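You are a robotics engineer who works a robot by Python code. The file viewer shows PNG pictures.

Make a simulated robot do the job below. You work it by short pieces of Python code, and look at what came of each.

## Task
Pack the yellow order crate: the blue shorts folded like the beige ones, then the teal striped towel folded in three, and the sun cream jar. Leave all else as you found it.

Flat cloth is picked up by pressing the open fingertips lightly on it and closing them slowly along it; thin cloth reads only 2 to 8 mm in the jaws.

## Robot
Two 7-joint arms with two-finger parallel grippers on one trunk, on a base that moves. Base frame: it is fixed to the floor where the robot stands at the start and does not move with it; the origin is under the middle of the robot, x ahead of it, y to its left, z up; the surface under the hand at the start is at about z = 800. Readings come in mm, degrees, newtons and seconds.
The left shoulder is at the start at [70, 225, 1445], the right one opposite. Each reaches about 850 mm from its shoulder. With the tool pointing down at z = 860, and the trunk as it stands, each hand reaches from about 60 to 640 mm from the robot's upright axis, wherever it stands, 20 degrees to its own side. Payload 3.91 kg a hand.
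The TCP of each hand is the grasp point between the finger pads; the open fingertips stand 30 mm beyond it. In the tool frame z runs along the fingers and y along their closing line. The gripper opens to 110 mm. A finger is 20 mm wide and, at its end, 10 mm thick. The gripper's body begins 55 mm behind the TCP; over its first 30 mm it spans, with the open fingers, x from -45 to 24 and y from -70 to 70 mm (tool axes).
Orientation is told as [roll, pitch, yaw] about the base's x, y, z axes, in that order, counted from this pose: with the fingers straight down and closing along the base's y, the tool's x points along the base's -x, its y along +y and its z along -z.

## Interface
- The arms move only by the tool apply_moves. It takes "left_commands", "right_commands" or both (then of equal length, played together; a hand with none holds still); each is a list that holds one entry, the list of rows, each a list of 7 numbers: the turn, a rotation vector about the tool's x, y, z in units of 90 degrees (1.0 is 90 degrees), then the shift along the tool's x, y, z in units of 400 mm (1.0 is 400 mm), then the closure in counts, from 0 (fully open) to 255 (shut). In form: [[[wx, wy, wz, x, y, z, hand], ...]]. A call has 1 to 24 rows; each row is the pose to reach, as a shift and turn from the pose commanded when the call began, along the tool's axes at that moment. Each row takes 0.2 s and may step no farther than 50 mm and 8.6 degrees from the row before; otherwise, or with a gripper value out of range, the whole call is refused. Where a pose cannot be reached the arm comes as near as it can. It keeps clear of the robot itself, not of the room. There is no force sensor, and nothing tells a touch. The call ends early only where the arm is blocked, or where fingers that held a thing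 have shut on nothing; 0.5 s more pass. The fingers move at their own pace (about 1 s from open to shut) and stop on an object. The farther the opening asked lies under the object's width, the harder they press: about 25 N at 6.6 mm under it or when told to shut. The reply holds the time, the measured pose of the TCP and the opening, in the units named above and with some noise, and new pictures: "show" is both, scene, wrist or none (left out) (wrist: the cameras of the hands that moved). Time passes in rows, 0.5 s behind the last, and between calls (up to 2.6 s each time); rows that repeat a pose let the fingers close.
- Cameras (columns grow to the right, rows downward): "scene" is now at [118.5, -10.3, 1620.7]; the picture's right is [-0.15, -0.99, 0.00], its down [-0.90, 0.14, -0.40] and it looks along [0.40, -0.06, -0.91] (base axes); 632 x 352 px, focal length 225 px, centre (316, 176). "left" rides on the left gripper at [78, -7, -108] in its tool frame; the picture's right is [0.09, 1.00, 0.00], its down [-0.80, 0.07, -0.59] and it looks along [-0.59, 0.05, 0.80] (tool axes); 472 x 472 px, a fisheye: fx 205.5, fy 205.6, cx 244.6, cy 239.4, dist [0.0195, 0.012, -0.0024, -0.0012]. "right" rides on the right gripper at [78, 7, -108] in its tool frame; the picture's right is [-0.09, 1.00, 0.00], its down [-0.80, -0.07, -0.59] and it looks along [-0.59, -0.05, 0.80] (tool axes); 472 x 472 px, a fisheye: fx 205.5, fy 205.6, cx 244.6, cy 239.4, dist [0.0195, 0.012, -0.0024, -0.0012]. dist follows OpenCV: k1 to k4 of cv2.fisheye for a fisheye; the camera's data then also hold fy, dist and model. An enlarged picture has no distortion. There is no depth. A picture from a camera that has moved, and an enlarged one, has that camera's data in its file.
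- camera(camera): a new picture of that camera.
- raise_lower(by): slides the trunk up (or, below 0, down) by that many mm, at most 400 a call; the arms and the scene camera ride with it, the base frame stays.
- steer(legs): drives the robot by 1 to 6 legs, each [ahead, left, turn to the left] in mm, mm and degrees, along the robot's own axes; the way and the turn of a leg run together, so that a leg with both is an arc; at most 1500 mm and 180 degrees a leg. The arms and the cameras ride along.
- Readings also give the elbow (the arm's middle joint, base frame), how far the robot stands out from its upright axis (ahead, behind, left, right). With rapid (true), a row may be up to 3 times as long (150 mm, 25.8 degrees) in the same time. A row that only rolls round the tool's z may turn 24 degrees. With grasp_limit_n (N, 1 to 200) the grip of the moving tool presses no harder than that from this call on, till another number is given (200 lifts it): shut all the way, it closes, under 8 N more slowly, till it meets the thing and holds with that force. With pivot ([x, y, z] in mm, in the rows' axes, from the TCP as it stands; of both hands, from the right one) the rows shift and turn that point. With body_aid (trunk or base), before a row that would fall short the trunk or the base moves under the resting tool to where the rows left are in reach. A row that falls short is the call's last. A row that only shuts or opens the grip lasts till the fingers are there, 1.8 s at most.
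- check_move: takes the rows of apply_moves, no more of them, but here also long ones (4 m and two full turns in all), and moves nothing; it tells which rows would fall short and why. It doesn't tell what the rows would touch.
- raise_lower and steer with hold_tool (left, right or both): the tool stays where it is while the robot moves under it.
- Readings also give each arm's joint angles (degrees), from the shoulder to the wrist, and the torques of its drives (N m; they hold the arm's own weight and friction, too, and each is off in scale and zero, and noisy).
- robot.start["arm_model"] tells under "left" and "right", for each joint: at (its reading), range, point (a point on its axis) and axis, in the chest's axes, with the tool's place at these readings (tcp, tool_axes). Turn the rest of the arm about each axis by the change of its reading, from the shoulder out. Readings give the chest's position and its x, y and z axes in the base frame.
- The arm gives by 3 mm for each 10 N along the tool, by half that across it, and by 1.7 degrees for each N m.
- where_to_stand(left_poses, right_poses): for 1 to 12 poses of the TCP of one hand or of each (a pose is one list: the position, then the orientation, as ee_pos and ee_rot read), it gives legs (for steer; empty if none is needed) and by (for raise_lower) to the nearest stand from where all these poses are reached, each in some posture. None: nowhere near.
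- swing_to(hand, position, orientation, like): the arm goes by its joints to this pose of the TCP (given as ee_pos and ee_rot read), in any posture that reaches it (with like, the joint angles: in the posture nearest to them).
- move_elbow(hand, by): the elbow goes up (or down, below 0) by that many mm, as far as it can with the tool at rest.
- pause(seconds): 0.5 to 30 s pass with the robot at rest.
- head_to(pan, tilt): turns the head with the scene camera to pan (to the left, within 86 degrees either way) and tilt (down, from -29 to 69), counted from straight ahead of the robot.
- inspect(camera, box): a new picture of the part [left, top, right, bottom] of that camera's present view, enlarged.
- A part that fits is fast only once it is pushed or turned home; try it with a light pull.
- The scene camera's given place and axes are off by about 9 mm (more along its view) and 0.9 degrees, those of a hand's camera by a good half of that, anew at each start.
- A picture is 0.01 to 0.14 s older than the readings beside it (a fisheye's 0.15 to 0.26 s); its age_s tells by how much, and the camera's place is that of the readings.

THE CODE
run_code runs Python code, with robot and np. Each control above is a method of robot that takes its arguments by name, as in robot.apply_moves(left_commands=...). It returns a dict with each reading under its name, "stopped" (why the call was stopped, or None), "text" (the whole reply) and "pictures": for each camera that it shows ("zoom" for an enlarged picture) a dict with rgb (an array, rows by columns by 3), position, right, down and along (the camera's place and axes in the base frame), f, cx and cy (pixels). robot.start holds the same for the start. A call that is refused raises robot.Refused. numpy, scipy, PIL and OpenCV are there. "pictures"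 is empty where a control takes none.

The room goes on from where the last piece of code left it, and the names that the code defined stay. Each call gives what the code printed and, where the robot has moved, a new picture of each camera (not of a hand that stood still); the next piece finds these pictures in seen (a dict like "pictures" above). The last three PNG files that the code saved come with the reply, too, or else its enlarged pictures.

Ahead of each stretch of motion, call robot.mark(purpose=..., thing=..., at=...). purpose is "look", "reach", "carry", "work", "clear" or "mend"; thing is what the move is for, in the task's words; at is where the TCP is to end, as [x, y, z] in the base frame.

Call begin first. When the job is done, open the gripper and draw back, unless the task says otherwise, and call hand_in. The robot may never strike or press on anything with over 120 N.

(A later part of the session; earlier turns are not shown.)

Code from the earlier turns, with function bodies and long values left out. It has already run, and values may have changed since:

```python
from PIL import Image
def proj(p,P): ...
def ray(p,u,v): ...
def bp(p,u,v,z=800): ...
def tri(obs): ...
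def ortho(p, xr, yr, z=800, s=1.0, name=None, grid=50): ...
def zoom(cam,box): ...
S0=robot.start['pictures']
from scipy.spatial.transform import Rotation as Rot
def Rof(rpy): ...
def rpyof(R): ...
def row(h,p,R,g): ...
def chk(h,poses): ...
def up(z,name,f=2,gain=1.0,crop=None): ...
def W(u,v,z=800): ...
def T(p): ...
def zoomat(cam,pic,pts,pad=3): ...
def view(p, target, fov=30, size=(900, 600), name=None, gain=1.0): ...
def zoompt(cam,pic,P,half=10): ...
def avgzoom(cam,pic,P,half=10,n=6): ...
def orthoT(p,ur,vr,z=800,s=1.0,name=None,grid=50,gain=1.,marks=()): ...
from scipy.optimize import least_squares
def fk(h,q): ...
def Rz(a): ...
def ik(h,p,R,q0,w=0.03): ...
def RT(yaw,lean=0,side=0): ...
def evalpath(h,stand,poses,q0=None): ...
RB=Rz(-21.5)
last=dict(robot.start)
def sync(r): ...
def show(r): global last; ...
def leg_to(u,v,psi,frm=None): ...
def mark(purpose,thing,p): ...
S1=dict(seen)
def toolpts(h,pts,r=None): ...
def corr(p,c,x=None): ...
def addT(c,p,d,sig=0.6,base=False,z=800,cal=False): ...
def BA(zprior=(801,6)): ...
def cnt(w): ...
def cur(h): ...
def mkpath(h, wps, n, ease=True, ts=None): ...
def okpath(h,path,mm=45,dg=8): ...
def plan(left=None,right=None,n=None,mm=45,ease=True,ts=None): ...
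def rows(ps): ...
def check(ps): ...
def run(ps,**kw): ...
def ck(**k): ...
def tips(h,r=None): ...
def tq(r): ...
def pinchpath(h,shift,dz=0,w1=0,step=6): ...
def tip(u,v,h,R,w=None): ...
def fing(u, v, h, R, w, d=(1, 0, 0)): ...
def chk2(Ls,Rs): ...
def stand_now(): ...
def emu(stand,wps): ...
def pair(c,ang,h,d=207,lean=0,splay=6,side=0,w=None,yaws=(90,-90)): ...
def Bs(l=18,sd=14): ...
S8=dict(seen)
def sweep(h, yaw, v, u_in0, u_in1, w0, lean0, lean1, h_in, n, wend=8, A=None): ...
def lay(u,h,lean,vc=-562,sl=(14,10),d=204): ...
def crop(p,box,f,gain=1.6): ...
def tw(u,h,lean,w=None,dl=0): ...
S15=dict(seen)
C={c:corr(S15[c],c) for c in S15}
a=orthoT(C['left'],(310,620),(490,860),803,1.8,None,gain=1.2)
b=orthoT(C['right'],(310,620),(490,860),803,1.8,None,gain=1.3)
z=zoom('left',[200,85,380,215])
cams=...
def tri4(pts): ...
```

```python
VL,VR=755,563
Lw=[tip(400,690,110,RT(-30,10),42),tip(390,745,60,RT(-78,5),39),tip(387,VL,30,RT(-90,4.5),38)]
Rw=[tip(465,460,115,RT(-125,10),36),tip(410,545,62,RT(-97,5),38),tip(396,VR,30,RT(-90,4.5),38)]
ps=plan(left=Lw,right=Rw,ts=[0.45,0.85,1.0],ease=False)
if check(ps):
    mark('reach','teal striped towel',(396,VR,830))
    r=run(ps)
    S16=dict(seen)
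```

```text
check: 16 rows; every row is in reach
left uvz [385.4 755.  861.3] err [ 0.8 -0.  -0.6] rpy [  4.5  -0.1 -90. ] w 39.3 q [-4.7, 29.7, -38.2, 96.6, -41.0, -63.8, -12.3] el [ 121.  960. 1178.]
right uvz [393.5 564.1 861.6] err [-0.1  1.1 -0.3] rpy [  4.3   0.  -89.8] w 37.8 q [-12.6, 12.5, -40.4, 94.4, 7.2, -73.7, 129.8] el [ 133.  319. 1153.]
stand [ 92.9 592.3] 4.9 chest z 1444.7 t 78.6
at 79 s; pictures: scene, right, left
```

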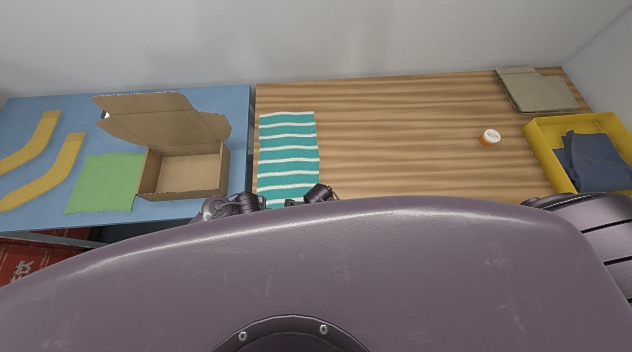

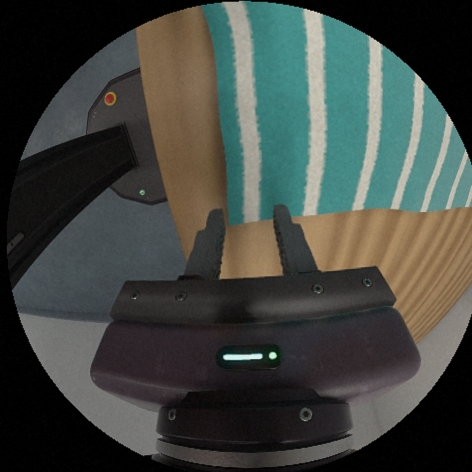

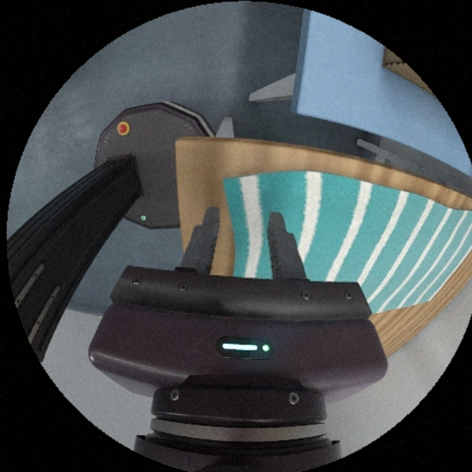

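```python
S16=dict(seen)
a=orthoT(corr(S16['left'],'left'),(320,520),(700,860),803,3,None,gain=1.2,marks=tips('left'))
b=orthoT(corr(S16['right'],'right'),(320,520),(500,660),803,3,None,gain=1.4,marks=tips('right'))
Image.fromarray(np.hstack([a,b])).save('a.png')
```

```text
at 79 s; pictures: a.png
```

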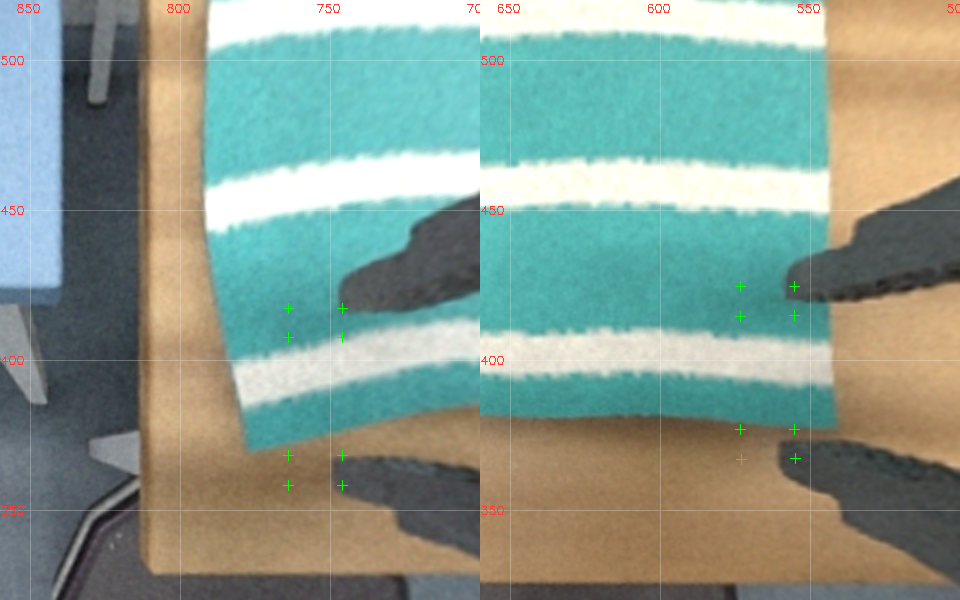

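```python
ps=plan(left=[tip(386.5,VL,8,RT(-90,4.5),38),tip(386.5,VL,-2.5,RT(-90,4.5),38)],right=[tip(394,VR,8,RT(-90,4.5),38),tip(394,VR,-2.5,RT(-90,4.5),38)],n=4)
r=run(ps); tq(r)
```

```text
left uvz [383.9 755.6 832.1] err [-0.3  0.6  2.7] rpy [  4.2   0.1 -90. ] w 37.2 q [-2.0, 29.6, -43.1, 90.5, -34.8, -60.0, -15.3] el [ 133.  959. 1177.]
right uvz [391.4 563.5 832.3] err [-0.2  0.5  2.9] rpy [  4.3   0.  -89.8] w 37.8 q [-11.7, 10.8, -40.1, 88.0, 7.2, -69.0, 129.2] el [ 136.  328. 1151.]
stand [ 92.9 592.3] 4.9 chest z 1445.0 t 80.0
left [5.56, 0.31, 2.47, 3.86, 0.26, 0.45, -0.02]
right [2.95, -2.59, -0.55, 4.59, -0.19, 0.21, -0.07]
at 80 s; pictures: scene, right, left
```

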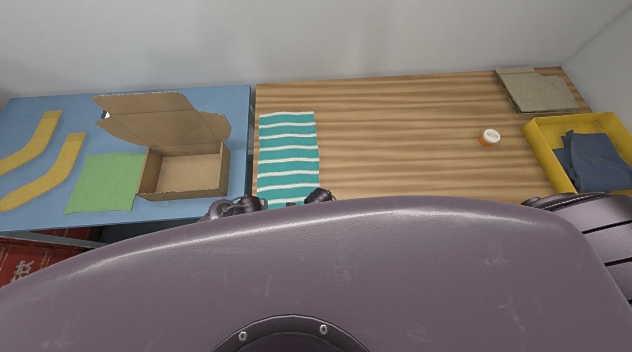

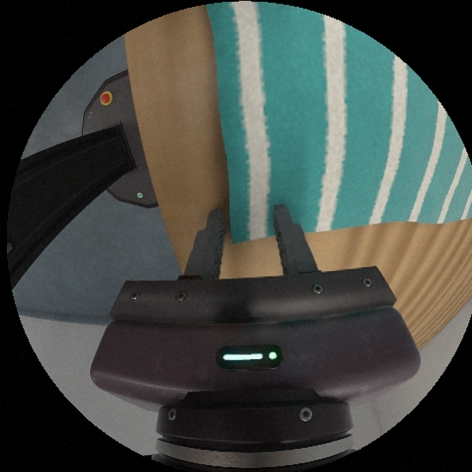

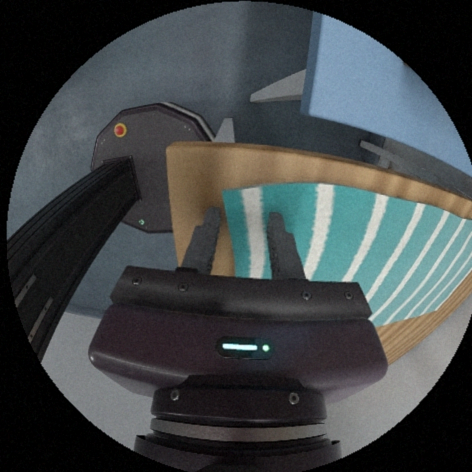

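```python
ps={'left':sweep('left',-90,VL,405.5,403,38,4.5,10,-1,5,wend=5),'right':sweep('right',-90,VR,413,410.5,38,4.5,10,-1,5,wend=5)}
mark('work','teal striped towel',tuple(ps['right'][-1][0]))
r=run(ps,grasp_limit_n=15)
z=avgzoom('left',r['pictures'].get('left',None) or robot.camera(camera='left')['pictures']['left'],W(400,757,812),45,1); up(z,'a.png',1.4,1.3)
z=avgzoom('right',robot.camera(camera='right')['pictures']['right'],W(407,565,812),45,1); up(z,'b.png',1.4,1.6)
```

```text
left uvz [395.2 754.5 832. ] err [-0.2 -0.5  1.9] rpy [ 10.2   0.  -90.1] w 5.1 q [-0.3, 33.3, -50.3, 92.2, -22.8, -56.4, -18.6] el [ 138.  975. 1186.]
right uvz [401.6 564.3 832.2] err [-1.2  1.3  2.1] rpy [  9.8  -0.1 -89.8] w 5.1 q [-9.9, 13.7, -45.4, 88.0, 12.6, -64.8, 130.1] el [ 147.  316. 1152.]
stand [ 93.  592.2] 4.9 chest z 1444.7 t 82.4
at 82 s; pictures: scene, right, left, a.png, b.png
```

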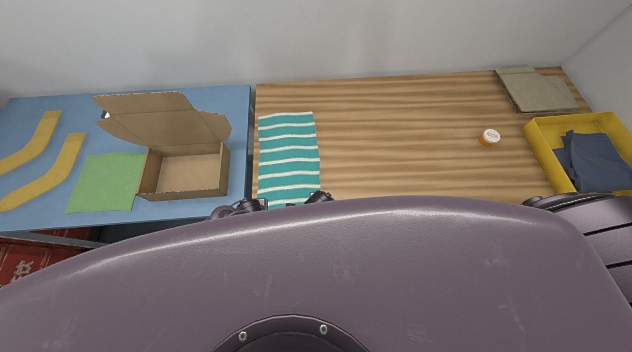

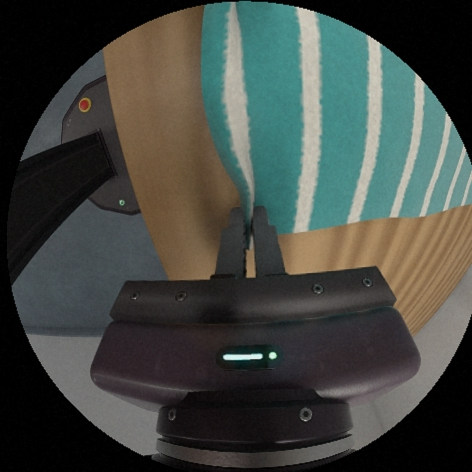

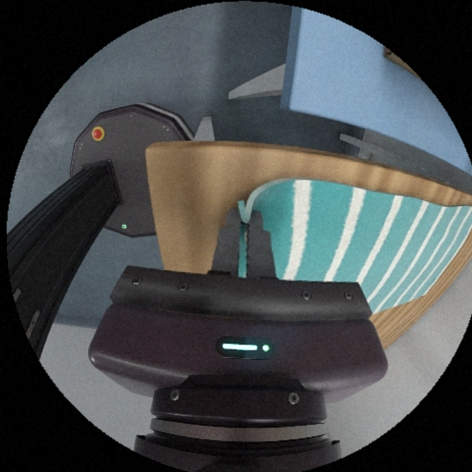

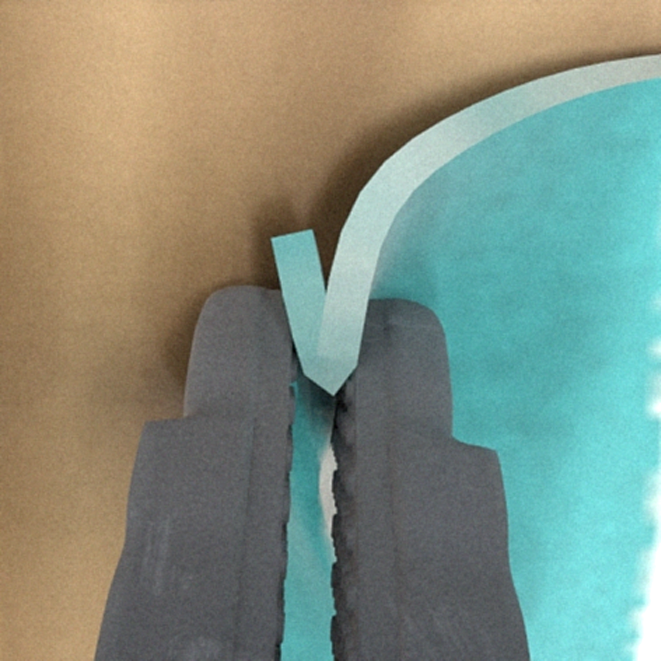

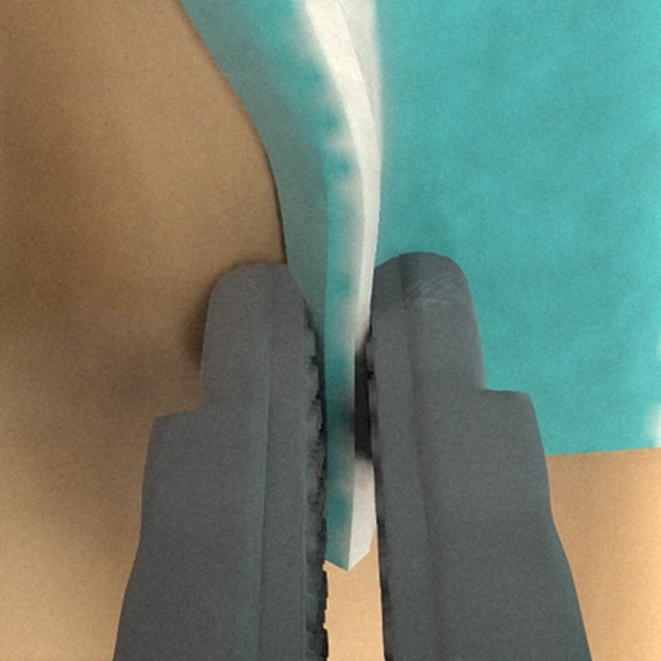

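```python
def tw(u,h,lean,w=None,dl=0,dv=0,side=0): return (tip(u+dl,VL+dv,h,RT(-90,lean,side),w),tip(u,VR+dv,h,RT(-90,lean,side),w))
F=[tw(398,70,8,dl=-7),tw(372,140,8,dl=-7),tw(342,178,8,dl=-7)]
ps=plan(left=[a[0] for a in F],right=[a[1] for a in F],mm=28)
if check(ps):
    r=run(ps)
    z=zoom('scene',[230,105,360,210]); orthoT(corr(z,'scene'),(450,900),(480,900),803,1.8,'a.png',gain=1.1);
```

```text
check: 11 rows; every row is in reach
left uvz [ 331.8  755.5 1009. ] err [ 1.   0.5 -0.7] rpy [  8.1  -0.2 -89.9] w 5.4 q [-32.2, 6.9, -5.7, 130.0, -67.7, -87.4, -18.3] el [  -5.  845. 1181.]
right uvz [ 338.3  562.6 1009.3] err [ 0.5 -0.4 -0.4] rpy [  8.1   0.  -89.8] w 5.1 q [-6.4, 31.1, -61.1, 126.4, 18.2, -93.1, 142.1] el [ 170.  234. 1179.]
stand [ 92.9 592.3] 4.9 chest z 1443.9 t 85.2
at 85 s; pictures: scene, right, left, a.png
```

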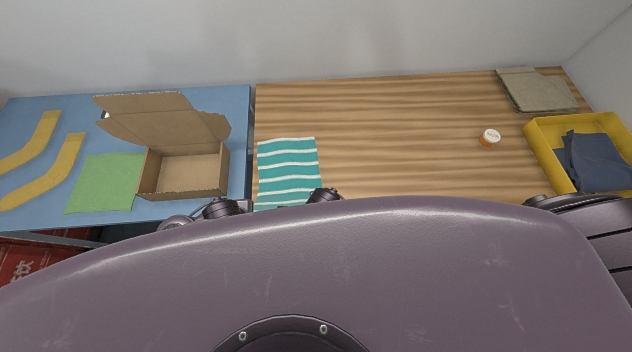

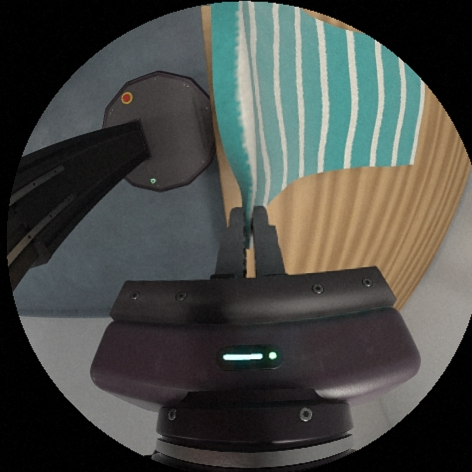

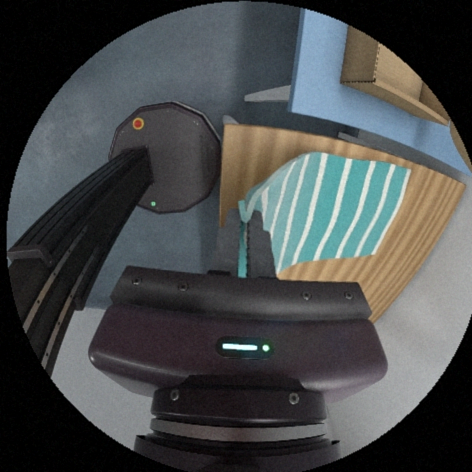

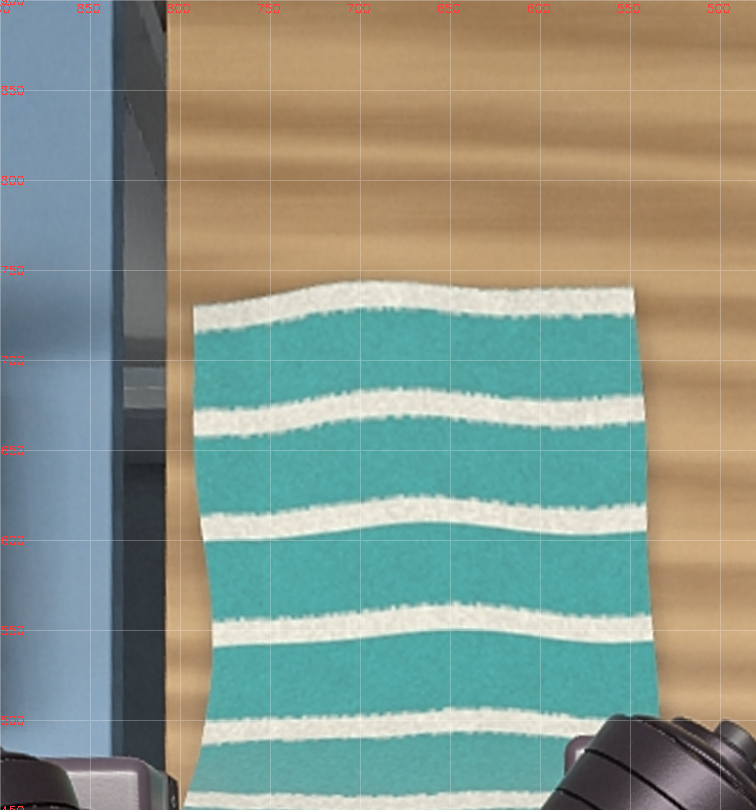

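```python
F=[tw(324,186,8,dl=-5),tw(348,146,5,dl=-3),tw(400,118,-3,dl=0),tw(460,72,-11,dl=3),tw(497,15,-16,dl=5)]
ps=plan(left=[a[0] for a in F],right=[a[1] for a in F],mm=26,ts=[0.14,0.32,0.54,0.78,1.0])
if check(ps):
    r=run(ps)
```

```text
check: 17 rows; every row is in reach
left uvz [511.2 755.3 844.9] err [ 1.   0.3 -0.9] rpy [-16.   -0.2 -90.2] w 5.1 q [19.5, -0.1, -10.7, 50.4, -47.4, -83.3, -39.0] el [ 258.  829. 1168.]
right uvz [505.2 563.3 845.9] err [-0.1  0.3  0.1] rpy [-16.    0.  -89.8] w 4.8 q [9.9, -8.5, -14.4, 60.9, -1.7, -87.4, 112.9] el [ 243.  430. 1156.]
stand [ 92.9 592.3] 4.9 chest z 1444.1 t 89.7
at 90 s; pictures: scene, right, left
```

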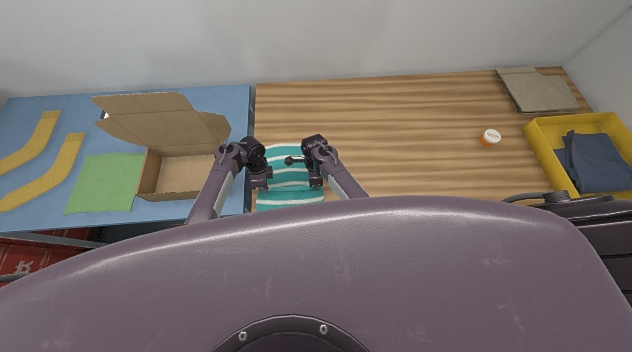

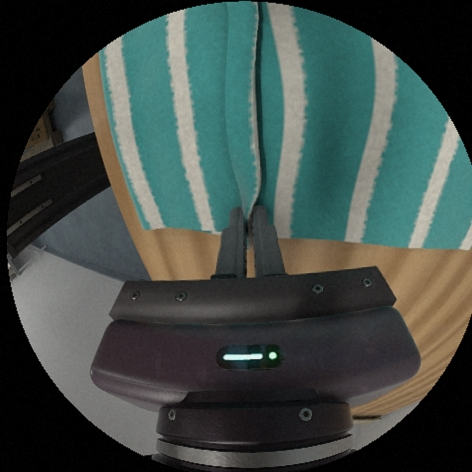

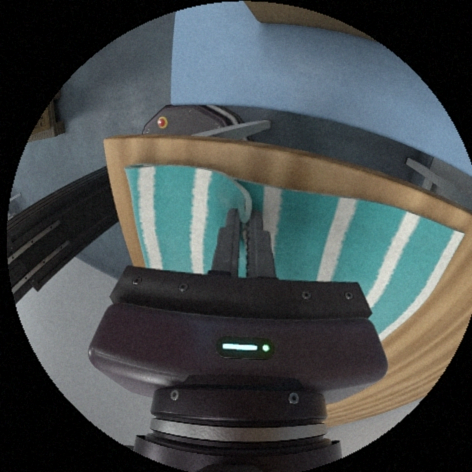

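```python
S17=dict(seen)
a=orthoT(corr(S17['left'],'left'),(320,760),(660,840),804,2,None,gain=1.2)
b=orthoT(corr(S17['right'],'right'),(320,760),(500,740),804,2,None,gain=1.4)
z=zoom('scene',[230,125,350,215]); c=orthoT(corr(z,'scene'),(320,760),(500,840),804,2,None,gain=1.1)
Image.fromarray(np.hstack([a,b,c])).save('a.png')
z=avgzoom('left',S17['left'],W(440,785,808),70,1); view(corr(z,'left'),W(440,785,808),70,(1000,600),'b.png',1.3);
```

```text
at 90 s; pictures: a.png, b.png
```

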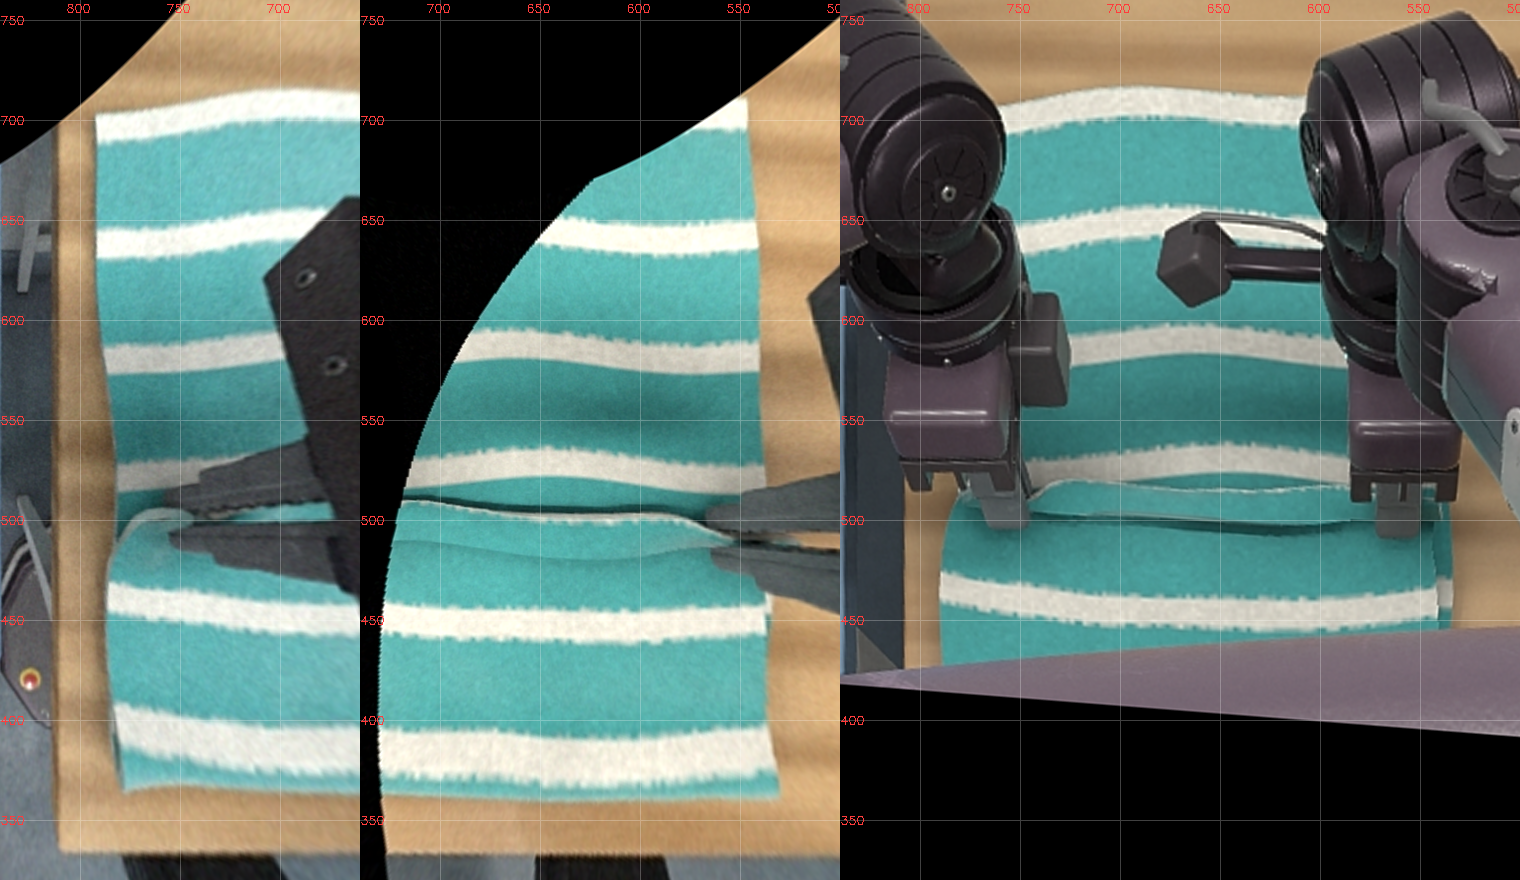

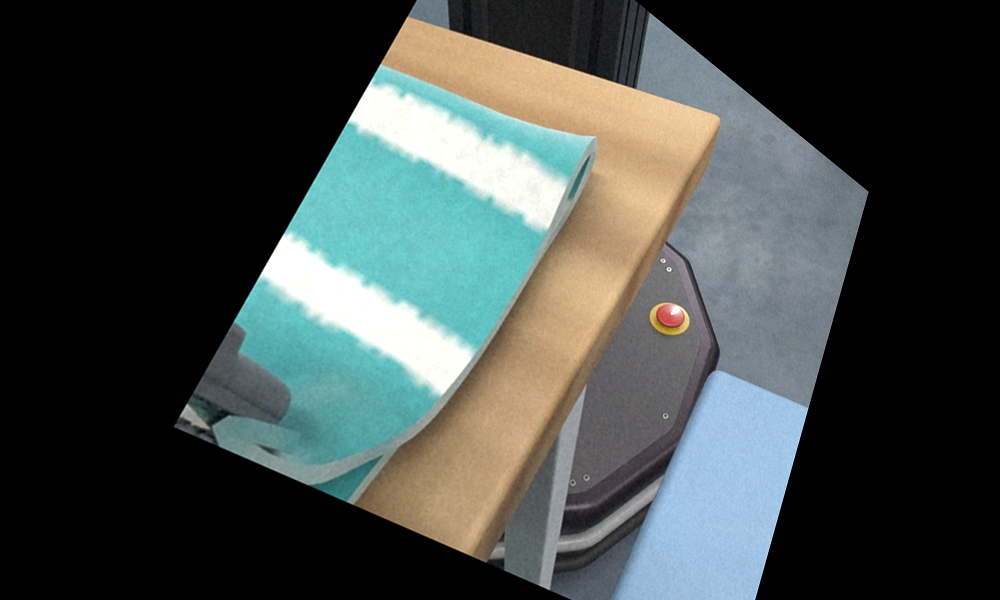

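```python
def rel(v,u0): return [fing(u0-2,v,15,RT(-90,-10),22,(-1,0,0)),fing(u0-2,v,14,RT(-90,-4),40,(-1,0,0)),fing(u0+4,v,12,RT(-90,0),40,(-1,0,0)),fing(u0+22,v,11,RT(-90,2),40,(-1,0,0)),fing(u0+40,v,14,RT(-90,2),40,(-1,0,0))]
ps=plan(left=rel(VL,502),right=rel(VR,497),n=8,ease=False)
if check(ps):
    mark('clear','teal striped towel',tuple(ps['right'][-1][0]))
    r=run(ps)
    Lw=[tip(600,748,80,RT(-90,0,10),39),tip(688,750,145,RT(-90,-4.5,14),38)]
    Rw=[tip(600,566,80,RT(-90,0,8),39),tip(695,572,145,RT(-90,-4.5,11),38)]
    ps=plan(left=Lw,right=Rw,mm=40)
    ok=check(ps)
```

```text
check: 8 rows; every row is in reach
left uvz [561.3 754.9 846.9] err [ 0.3 -0.1  0.2] rpy [  2.   -0.3 -89.8] w 40.5 q [18.1, 7.7, -25.2, 59.3, -36.9, -66.4, -37.4] el [ 246.  864. 1167.]
right uvz [555.5 563.8 846.8] err [-0.4  0.8  0.1] rpy [  1.9  -0.3 -89.8] w 40.5 q [9.7, -2.6, -23.5, 64.8, -1.1, -73.0, 119.4] el [ 244.  403. 1152.]
stand [ 92.9 592.3] 4.9 chest z 1444.3 t 91.9
check: 7 rows; every row is in reach
at 92 s; pictures: scene, right, left
```

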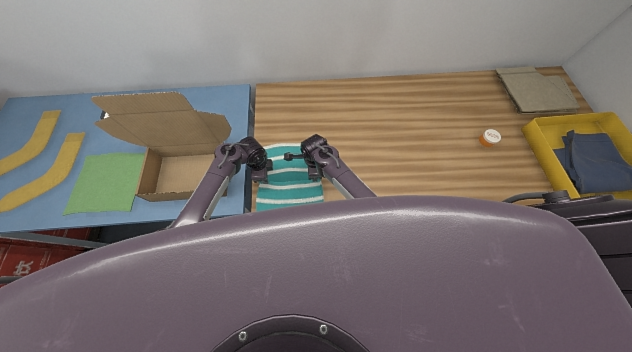

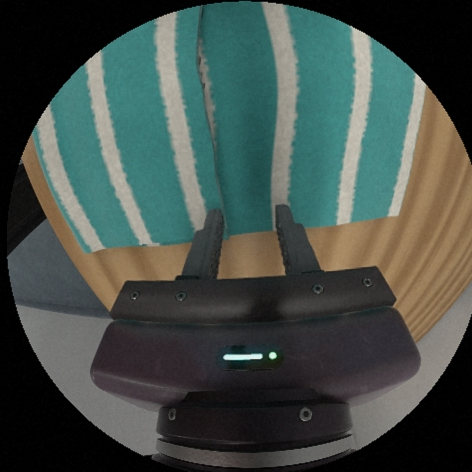

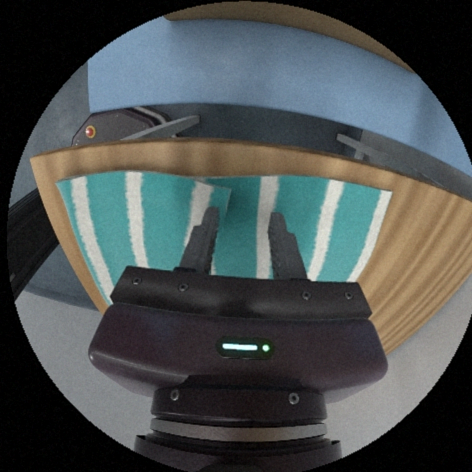

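```python
s0=stand_now(); s2=s0[:3]+(s0[3]-115,)
G=[(tip(688,750,-2,RT(-90,-4.5,14)),tip(695,572,-2,RT(-90,-4.5,11))),(tip(674,750,-1,RT(-90,-10,14)),tip(681,572,-1,RT(-90,-10,11))),
   (tip(640,750,65,RT(-90,2,12)),tip(645,572,65,RT(-90,2,10))),(tip(545,750,105,RT(-90,12,5)),tip(545,572,105,RT(-90,12,4))),(tip(460,750,72,RT(-90,17,0)),tip(458,572,72,RT(-90,17,0))),(tip(418,750,22,RT(-90,18,0)),tip(414,572,22,RT(-90,18,0)))]
chk2(Lw+emu(s2,[a[0] for a in G]),Rw+emu(s2,[a[1] for a in G]))
```

```text
left hand would fall short: row 4 (row 4: the arm is stretched; short by 3.0 mm and 3.0 degrees; another posture of the arm reaches the last pose; with body_aid the robot looks for a place from which the rows are in reach)
right hand would fall short: row 6, 7, 8 (row 6: the arm would meet the robot's body; short by 100.0 mm and 11.0 degrees; another posture of the arm reaches the last pose; with body_aid the robot looks for a place from which the rows are in reach)
at 92 s; pictures: scene
```

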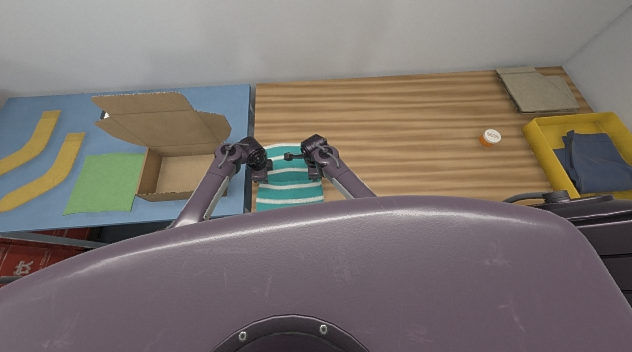

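```python
def Gs(sr,l2,dz):
    Lw=[tip(600,748,80,RT(-90,0,10),39),tip(688,750,dz+30,RT(-90,-4.5,14),38)]
    Rw=[tip(600,566,80,RT(-90,0,sr*0.7),39),tip(695,572,dz+30,RT(-90,-4.5,sr),38)]
    G=[(tip(688,750,-2,RT(-90,-4.5,14)),tip(695,572,-2,RT(-90,-4.5,sr))),(tip(674,750,-1,RT(-90,-9,14)),tip(681,572,-1,RT(-90,-9,sr))),
   (tip(640,750,65,RT(-90,2,12)),tip(645,572,65,RT(-90,2,sr))),(tip(545,750,105,RT(-90,l2*0.7,7)),tip(545,572,105,RT(-90,l2*0.7,sr*0.7))),(tip(460,750,72,RT(-90,l2,3)),tip(458,572,72,RT(-90,l2,3))),(tip(418,750,22,RT(-90,l2,0)),tip(414,572,22,RT(-90,l2,0)))]
    s2=s0[:3]+(s0[3]-dz,)
    print(sr,l2,dz); chk2(Lw+emu(s2,[a[0] for a in G]),Rw+emu(s2,[a[1] for a in G]))
    return Lw,Rw
for a in [(11,18,150),(11,8,150),(6,18,150),(6,10,140),(14,12,150)]: Gs(*a)
```

```text
11 18 150
right hand would fall short: row 5, 6, 7, 8 (row 5: the arm would meet the robot's body; short by 18.0 mm and 3.0 degrees; another posture of the arm reaches the last pose; with body_aid the robot looks for a place from which the rows are in reach)
11 8 150
right hand would fall short: row 5, 6, 7, 8 (row 5: the arm would meet the robot's body; short by 18.0 mm and 3.0 degrees; another posture of the arm reaches the last pose; with body_aid the robot looks for a place from which the rows are in reach)
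6 18 150
right hand would fall short: row 5, 6, 7, 8 (row 5: the arm would meet the robot's body; short by 10.0 mm and 1.0 degrees; another posture of the arm reaches the last pose; with body_aid the robot looks for a place from which the rows are in reach)
6 10 140
right hand would fall short: row 5, 6, 7, 8 (row 5: the arm would meet the robot's body; short by 9.0 mm and 1.0 degrees; another posture of the arm reaches the last pose; with body_aid the robot looks for a place from which the rows are in reach)
14 12 150
right hand would fall short: row 5, 6, 7, 8 (row 5: the arm would meet the robot's body; short by 20.0 mm and 3.0 degrees; another posture of the arm reaches the last pose; with body_aid the robot looks for a place from which the rows are in reach)
at 92 s; pictures: scene
```

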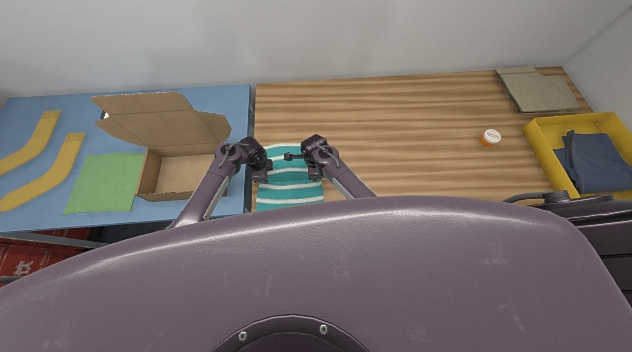

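```python
mark('reach','teal striped towel',(695,572,830))
r=robot.move_elbow(hand='right',by=22); show(r); sync(r)
s0=stand_now()
Lw,Rw=Gs(11,18,145)
```

```text
left uvz [561.7 754.7 846.5] err [ 0.8 -0.3 -0.2] rpy [  1.9  -0.3 -89.8] w 40.5 q [18.1, 7.7, -25.2, 59.5, -37.0, -66.4, -37.4] el [ 246.  865. 1166.]
right uvz [556.3 563.1 846.2] err [ 0.4  0.1 -0.5] rpy [  1.9  -0.4 -89.8] w 40.5 q [20.7, 7.3, -36.5, 59.4, -41.5, -65.1, 167.1] el [ 300.  359. 1170.]
stand [ 92.9 592.3] 4.9 chest z 1443.8 t 93.2
11 18 145
right hand would fall short: row 5, 6, 7, 8 (row 5: the arm would meet the robot's body; short by 10.0 mm and 1.0 degrees; another posture of the arm reaches the last pose; with body_aid the robot looks for a place from which the rows are in reach)
at 93 s; pictures: scene
```

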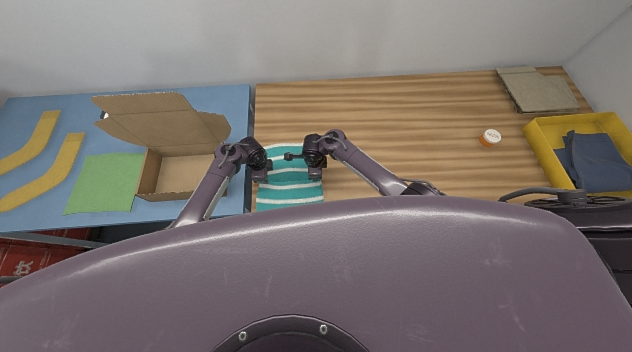

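```python
Lw=[tip(600,748,85,RT(-90,0,10),39),tip(686,750,172,RT(-90,-4.5,14),38)]
Rw=[tip(600,564,85,RT(-90,0,6),39),tip(695,568,172,RT(-90,-4.5,8),38)]
ps=plan(left=Lw,right=Rw,mm=40)
if check(ps):
    r=run(ps)
```

```text
check: 8 rows; every row is in reach
left uvz [ 687.3  742.4 1002.9] err [-1.  -0.4 -0.1] rpy [ -4.4  14.2 -90.2] w 37.5 q [46.5, -5.5, -21.6, 38.5, -34.3, -91.7, -42.0] el [ 370.  808. 1253.]
right uvz [ 696.5  563.  1004.2] err [-0.8 -0.8  0.6] rpy [ -4.6   8.3 -90.1] w 37.5 q [39.4, -8.3, 3.2, 47.1, -42.2, -89.5, 139.8] el [ 378.  435. 1228.]
stand [ 92.9 592.3] 4.9 chest z 1444.6 t 96.0
at 96 s; pictures: scene, right, left
```

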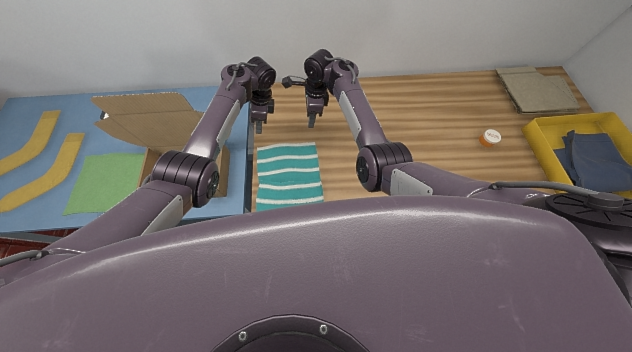

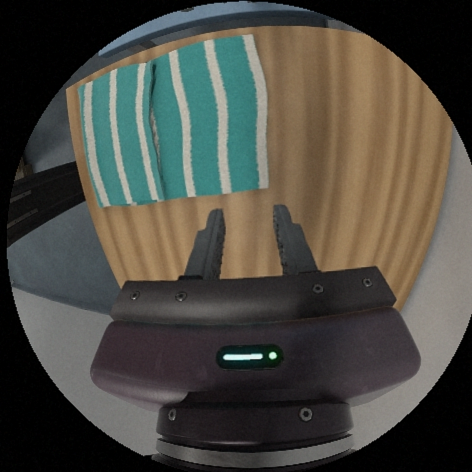

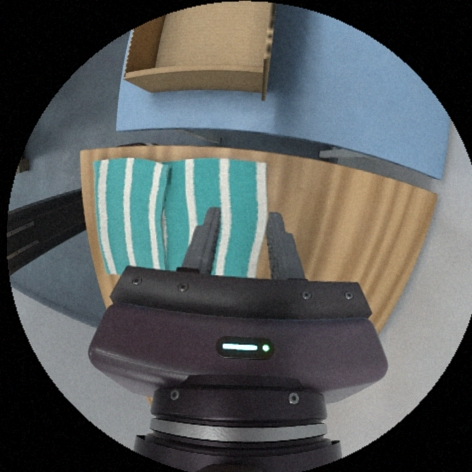

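```python
S18=dict(seen)
orthoT(corr(S18['right'],'right'),(330,760),(500,830),803,2,'b.png',gain=1.3)
r=robot.raise_lower(by=-145); sync(r); show(r)
pl=robot.camera(camera='left')['pictures']['left']; pr=robot.camera(camera='right')['pictures']['right']
a=orthoT(corr(pl,'left'),(600,780),(690,850),803,3,None,gain=1.2,marks=tips('left'))
b=orthoT(corr(pr,'right'),(600,780),(500,660),803,3,None,gain=1.4,marks=tips('right'))
Image.fromarray(np.hstack([a,b])).save('a.png')
```

```text
left uvz [687.1 742.6 859.2] err [0. 0. 0.] rpy [ -4.3  14.2 -90.2] w 37.5 q [46.6, -5.5, -21.4, 38.5, -34.9, -91.8, -41.6] el [ 371.  808. 1109.]
right uvz [696.6 563.  859.5] err [0. 0. 0.] rpy [ -4.5   8.3 -90.1] w 37.5 q [39.9, -8.1, 3.2, 46.4, -43.1, -89.1, 140.8] el [ 379.  434. 1084.]
stand [ 92.9 592.3] 4.9 chest z 1299.5 t 98.3
at 98 s; pictures: scene, right, left, b.png, a.png
```

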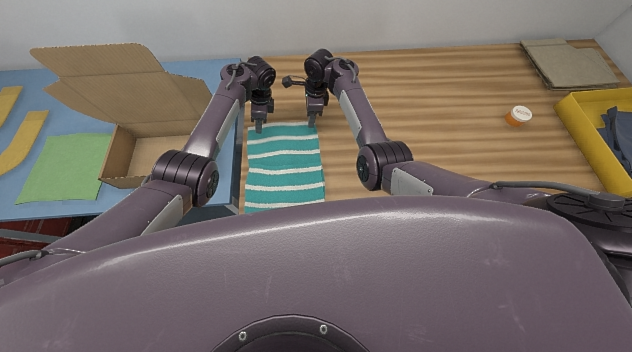

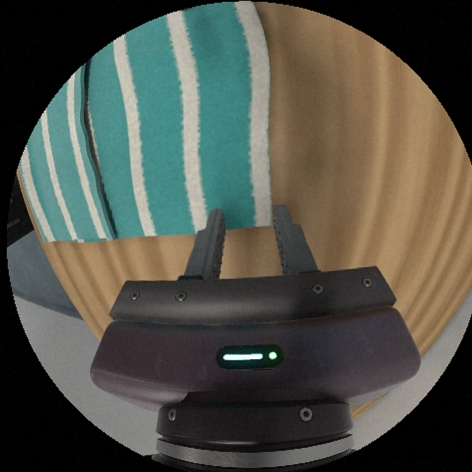

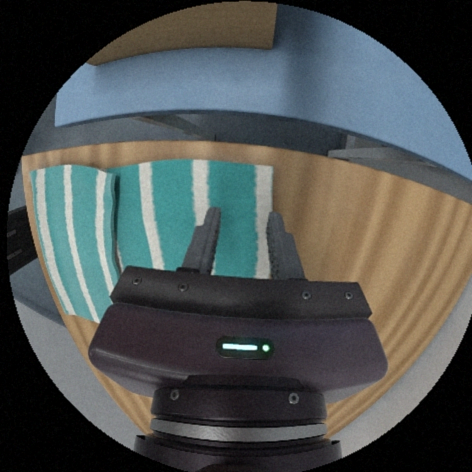

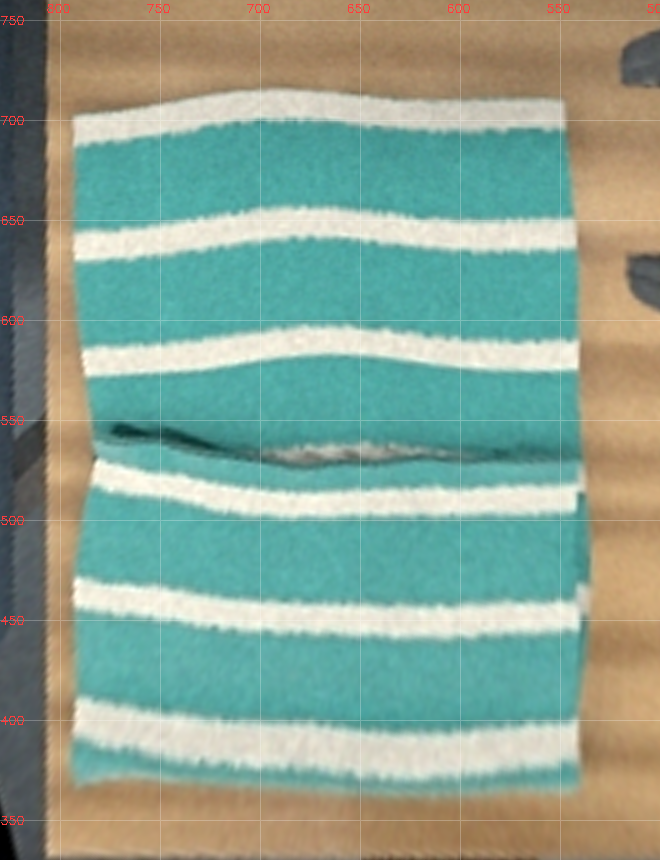

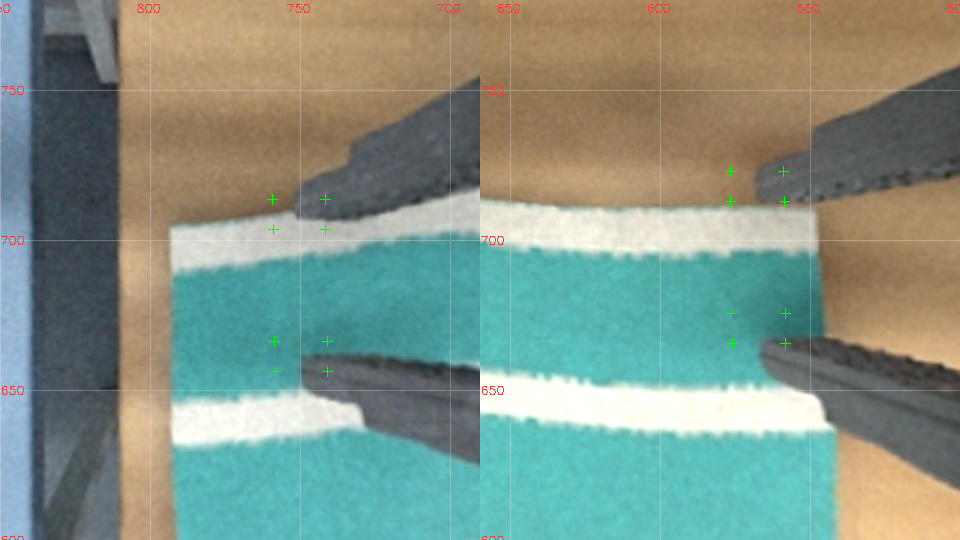

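```python
def sweep(h,yaw,v,u_in0,u_in1,w0,lean0,lean1,h_in,n,wend=8,side=0):
    d=(np.sign(lean0),0,0); out=[]
    ws=list(np.linspace(w0,14,n+1)[1:])+[0,0,0]
    act=[w0]+[max(x,wend) for x in ws[:-1]]
    for i,(wc,wa) in enumerate(zip(ws,act)):
        f=(w0-wa)/(w0-wend)
        lean=np.sign(lean0)*min(abs(lean1),np.degrees(np.arcsin(min(1,np.sin(np.radians(abs(lean0)))*w0/wa))))
        p,R,_=fing(u_in0+(u_in1-u_in0)*f,v,h_in,RT(yaw,lean,side),wa,d)
        out.append((p,R,wc))
    return out
ps=plan(left=[tip(695,750,10,RT(-90,-4.5,14),38),tip(695,750,-0.8,RT(-90,-4.5,14),38)],right=[tip(696,568,10,RT(-90,-4.5,8),38),tip(696,568,-1.5,RT(-90,-4.5,8),38)],n=4)
sw={'left':sweep('left',-90,750,676,678,38,-4.5,-8,0.7,5,5,14),'right':sweep('right',-90,568,677,679,38,-4.5,-8,0,5,5,8)}
full={h:ps[h]+[ps[h][-1]]+sw[h] for h in ps}
if check(full):
    mark('work','teal striped towel',tuple(full['right'][-1][0]))
    r=run(full,grasp_limit_n=15)
```

```text
check: 13 rows; every row is in reach
left uvz [687.5 741.5 833.9] err [ 2.8 -1.4  2.7] rpy [ -7.7  14.1 -89.9] w 4.8 q [51.7, -8.3, -23.1, 24.6, -24.3, -86.3, -50.1] el [ 386.  794. 1131.]
right uvz [686.5 563.3 833.1] err [ 0.9 -0.6  2. ] rpy [ -7.7   8.2 -90.2] w 5.4 q [41.0, -7.5, 2.0, 40.0, -40.1, -86.5, 138.3] el [ 384.  432. 1088.]
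stand [ 92.9 592.3] 4.9 chest z 1299.5 t 102.1
at 102 s; pictures: scene, right, left
```

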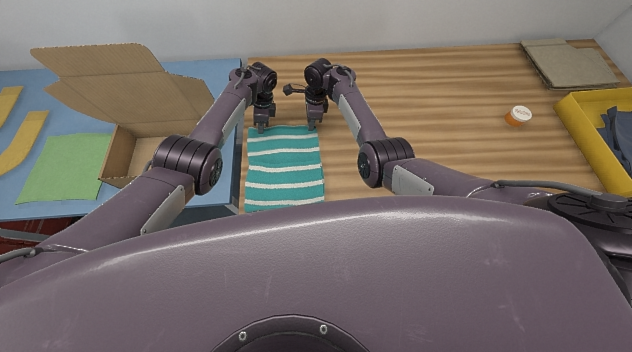

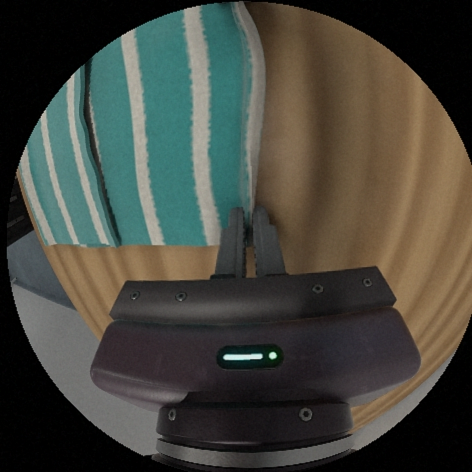

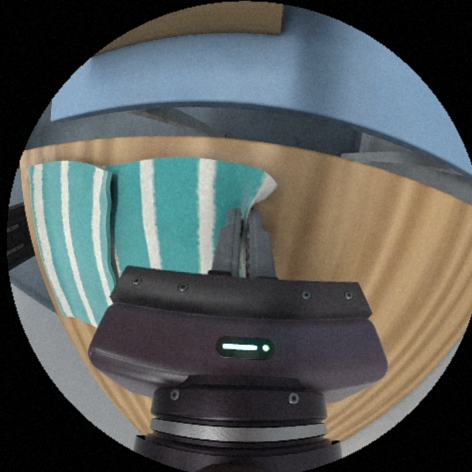

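```python
def F2(l2=18,sr=8,yr=-90):
    G=[(tip(645,750,62,RT(-90,2,13)),tip(645,568,62,RT(-90,2,sr))),(tip(548,750,102,RT(-90,l2*0.7,7)),tip(548,567,102,RT((yr-90)/2,l2*0.7,sr*0.5))),(tip(460,749,72,RT(-90,l2,2)),tip(459,566,72,RT(yr,l2,0))),(tip(415,749,20,RT(-90,l2,0)),tip(412,566,20,RT(yr,l2,0)))]
    return plan(left=[a[0] for a in G],right=[a[1] for a in G],mm=28)
ps=F2(); check(ps)
```

```text
check: 22 rows; right hand would fall short: row 7, 8, 9, 10, 11, 12, 13, 14, 15, 16, 17, 18, 19, 20, 21, 22 (row 7: the arm would meet the robot's body; short by 17.0 mm and 2.0 degrees; another posture of the arm reaches the last pose; with body_aid the robot looks for a place from which the rows are in reach)
at 102 s; pictures: scene
```

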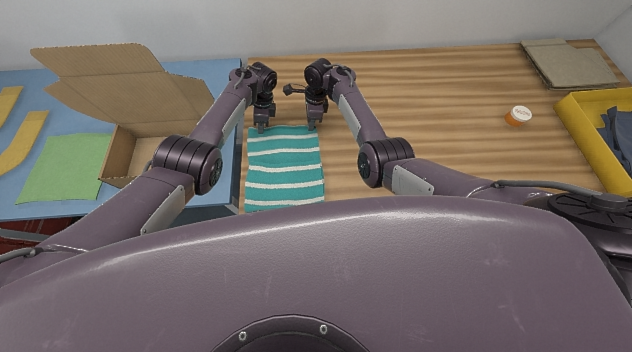

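```python
s0=stand_now(); s3=(s0[0]-205,)+s0[1:]
PA=[(tip(668,750,30,RT(-90,-4,14)),tip(668,568,30,RT(-90,-4,7))),(tip(642,750,62,RT(-90,0,12)),tip(641,567,62,RT(-90,0,5)))]
PB=[(tip(422,749,42,RT(-90,7,5)),tip(420,566,42,RT(-90,7,0))),(tip(415,749,20,RT(-90,12,0)),tip(412,566,20,RT(-90,12,-2)))]
PC=[(tip(372,749,22,RT(-90,0,0)),tip(368,566,22,RT(-90,0,-2))),(tip(392,755,4,RT(-90,8,0)),tip(390,566,4,RT(-90,8,0)))]
chk2([a[0] for a in PA]+emu(s3,[a[0] for a in PB+PC]),[a[1] for a in PA]+emu(s3,[a[1] for a in PB+PC]))
```

```text
right hand would fall short: row 2, 3, 5 (row 2: the arm would meet the robot's body; short by 22.0 mm and 2.0 degrees; another posture of the arm reaches the last pose; with body_aid the robot looks for a place from which the rows are in reach)
at 102 s; pictures: scene
```

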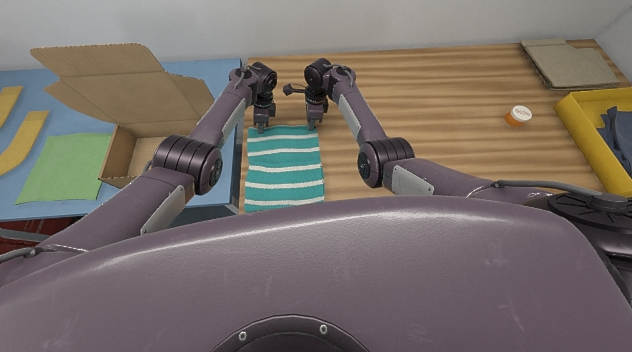

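```python
def selfmotion(h,q0,steps):
    p,R,_=fk(h,q0); q=np.array(q0,float); out=[]
    for j2 in steps:
        def f(x):
            a,B,_=fk(h,x); return np.r_[a-p,Rot.from_matrix(B@R.T).as_rotvec()*200,(x[1]-j2)*5,0.01*(x-q)]
        s=least_squares(f,q); q=s.x; print(np.round(q),np.round(fk(h,q)[2][3]),round(np.linalg.norm(s.fun[:7]),2))
selfmotion('right',last['right_joint angles'],[-7.5,-4,0,4,8,12])
```

```text
[ 41.  -8.   2.  40. -40. -86. 138.] [ 277. -186. -210.] 0.0
[ 48.  -4.  -4.  30. -56. -78. 155.] [ 301. -202. -186.] 0.01
[ 57.  -1. -26.  19. -69. -56. 174.] [ 327. -213. -147.] 5.17
[  78.    3. -122.   38.  -56.   27.  229.] [ 358. -225.  -70.] 9.46
[  75.    7. -108.   39.  -62.   16.  221.] [ 354. -242.  -83.] 15.79
[ 72.  10. -99.  42. -65.   8. 218.] [ 349. -260.  -94.] 22.38
at 102 s; pictures: none, as the robot has not moved
```

```python
def tryv(sr,yr,ln,dv=0):
    Ls=[tip(668,750,30,RT(-90,-4,14)),tip(642,750,62,RT(-90,0,13)),tip(548,750,102,RT(-90,12,10)),tip(460,749,72,RT(-90,15,5)),tip(415,749,20,RT(-90,15,0))]
    Rs=[tip(668,568+dv/2,30,RT((yr-90)/2,(ln-8)/2,(sr+8)/2)),tip(641,567+dv,62,RT(yr,ln,sr)),tip(548,567+dv,102,RT(yr,ln,sr)),tip(459,566,72,RT(yr,ln,sr)),tip(412,566,20,RT(yr,ln,sr))]
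    t=robot.check_move(left_commands=[[row('left',W(*p),RB@R,0) for p,R,_ in Ls]],right_commands=[[row('right',W(*p),RB@R,0) for p,R,_ in Rs]])['text']
    print(sr,yr,ln,dv,t[:130])
for sr in (-10,0,8,20):
    for yr in (-90,-108):
        for ln in (-8,10):
            tryv(sr,yr,ln)
```

```text
-10 -90 -8 0 right hand would fall short: row 3, 4, 5 (row 3: joint 6 at its end (1 is at the shoulder); short by 45.0 mm and 0.0 degrees; anot
-10 -90 10 0 every row is in reach
-10 -108 -8 0 right hand would fall short: row 3, 4, 5 (row 3: joint 6 at its end (1 is at the shoulder); short by 46.0 mm and 1.0 degrees; anot
-10 -108 10 0 every row is in reach
0 -90 -8 0 right hand would fall short: row 3, 4 (row 3: joint 6 at its end (1 is at the shoulder); short by 21.0 mm and 0.0 degrees; another
0 -90 10 0 every row is in reach
0 -108 -8 0 right hand would fall short: row 3, 4 (row 3: joint 6 at its end (1 is at the shoulder); short by 21.0 mm and 0.0 degrees; another
0 -108 10 0 every row is in reach
8 -90 -8 0 right hand would fall short: row 2, 3, 4, 5 (row 2: the arm would meet the robot's body; short by 21.0 mm and 0.0 degrees; another
8 -90 10 0 right hand would fall short: row 3 (row 3: the arm would meet the robot's body; short by 96.0 mm and 0.0 degrees; another posture 
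8 -108 -8 0 right hand would fall short: row 2, 3, 4, 5 (row 2: the arm would meet the robot's body; short by 26.0 mm and 5.0 degrees; another
8 -108 10 0 right hand would fall short: row 3 (row 3: the arm would meet the robot's body; short by 94.0 mm and 0.0 degrees; another posture 
20 -90 -8 0 right hand would fall short: row 2, 3, 4, 5 (row 2: the arm would meet the robot's body; short by 10.0 mm and 1.0 degrees; another
20 -90 10 0 right hand would fall short: row 3, 4, 5 (row 3: the arm would meet the robot's body; short by 97.0 mm and 0.0 degrees; another po
20 -108 -8 0 right hand would fall short: row 2, 3, 4, 5 (row 2: the arm would meet the robot's body; short by 21.0 mm and 5.0 degrees; another
20 -108 10 0 right hand would fall short: row 2, 3, 4, 5 (row 2: the arm would meet the robot's body; short by 22.0 mm and 7.0 degrees; another
at 102 s; pictures: scene
```

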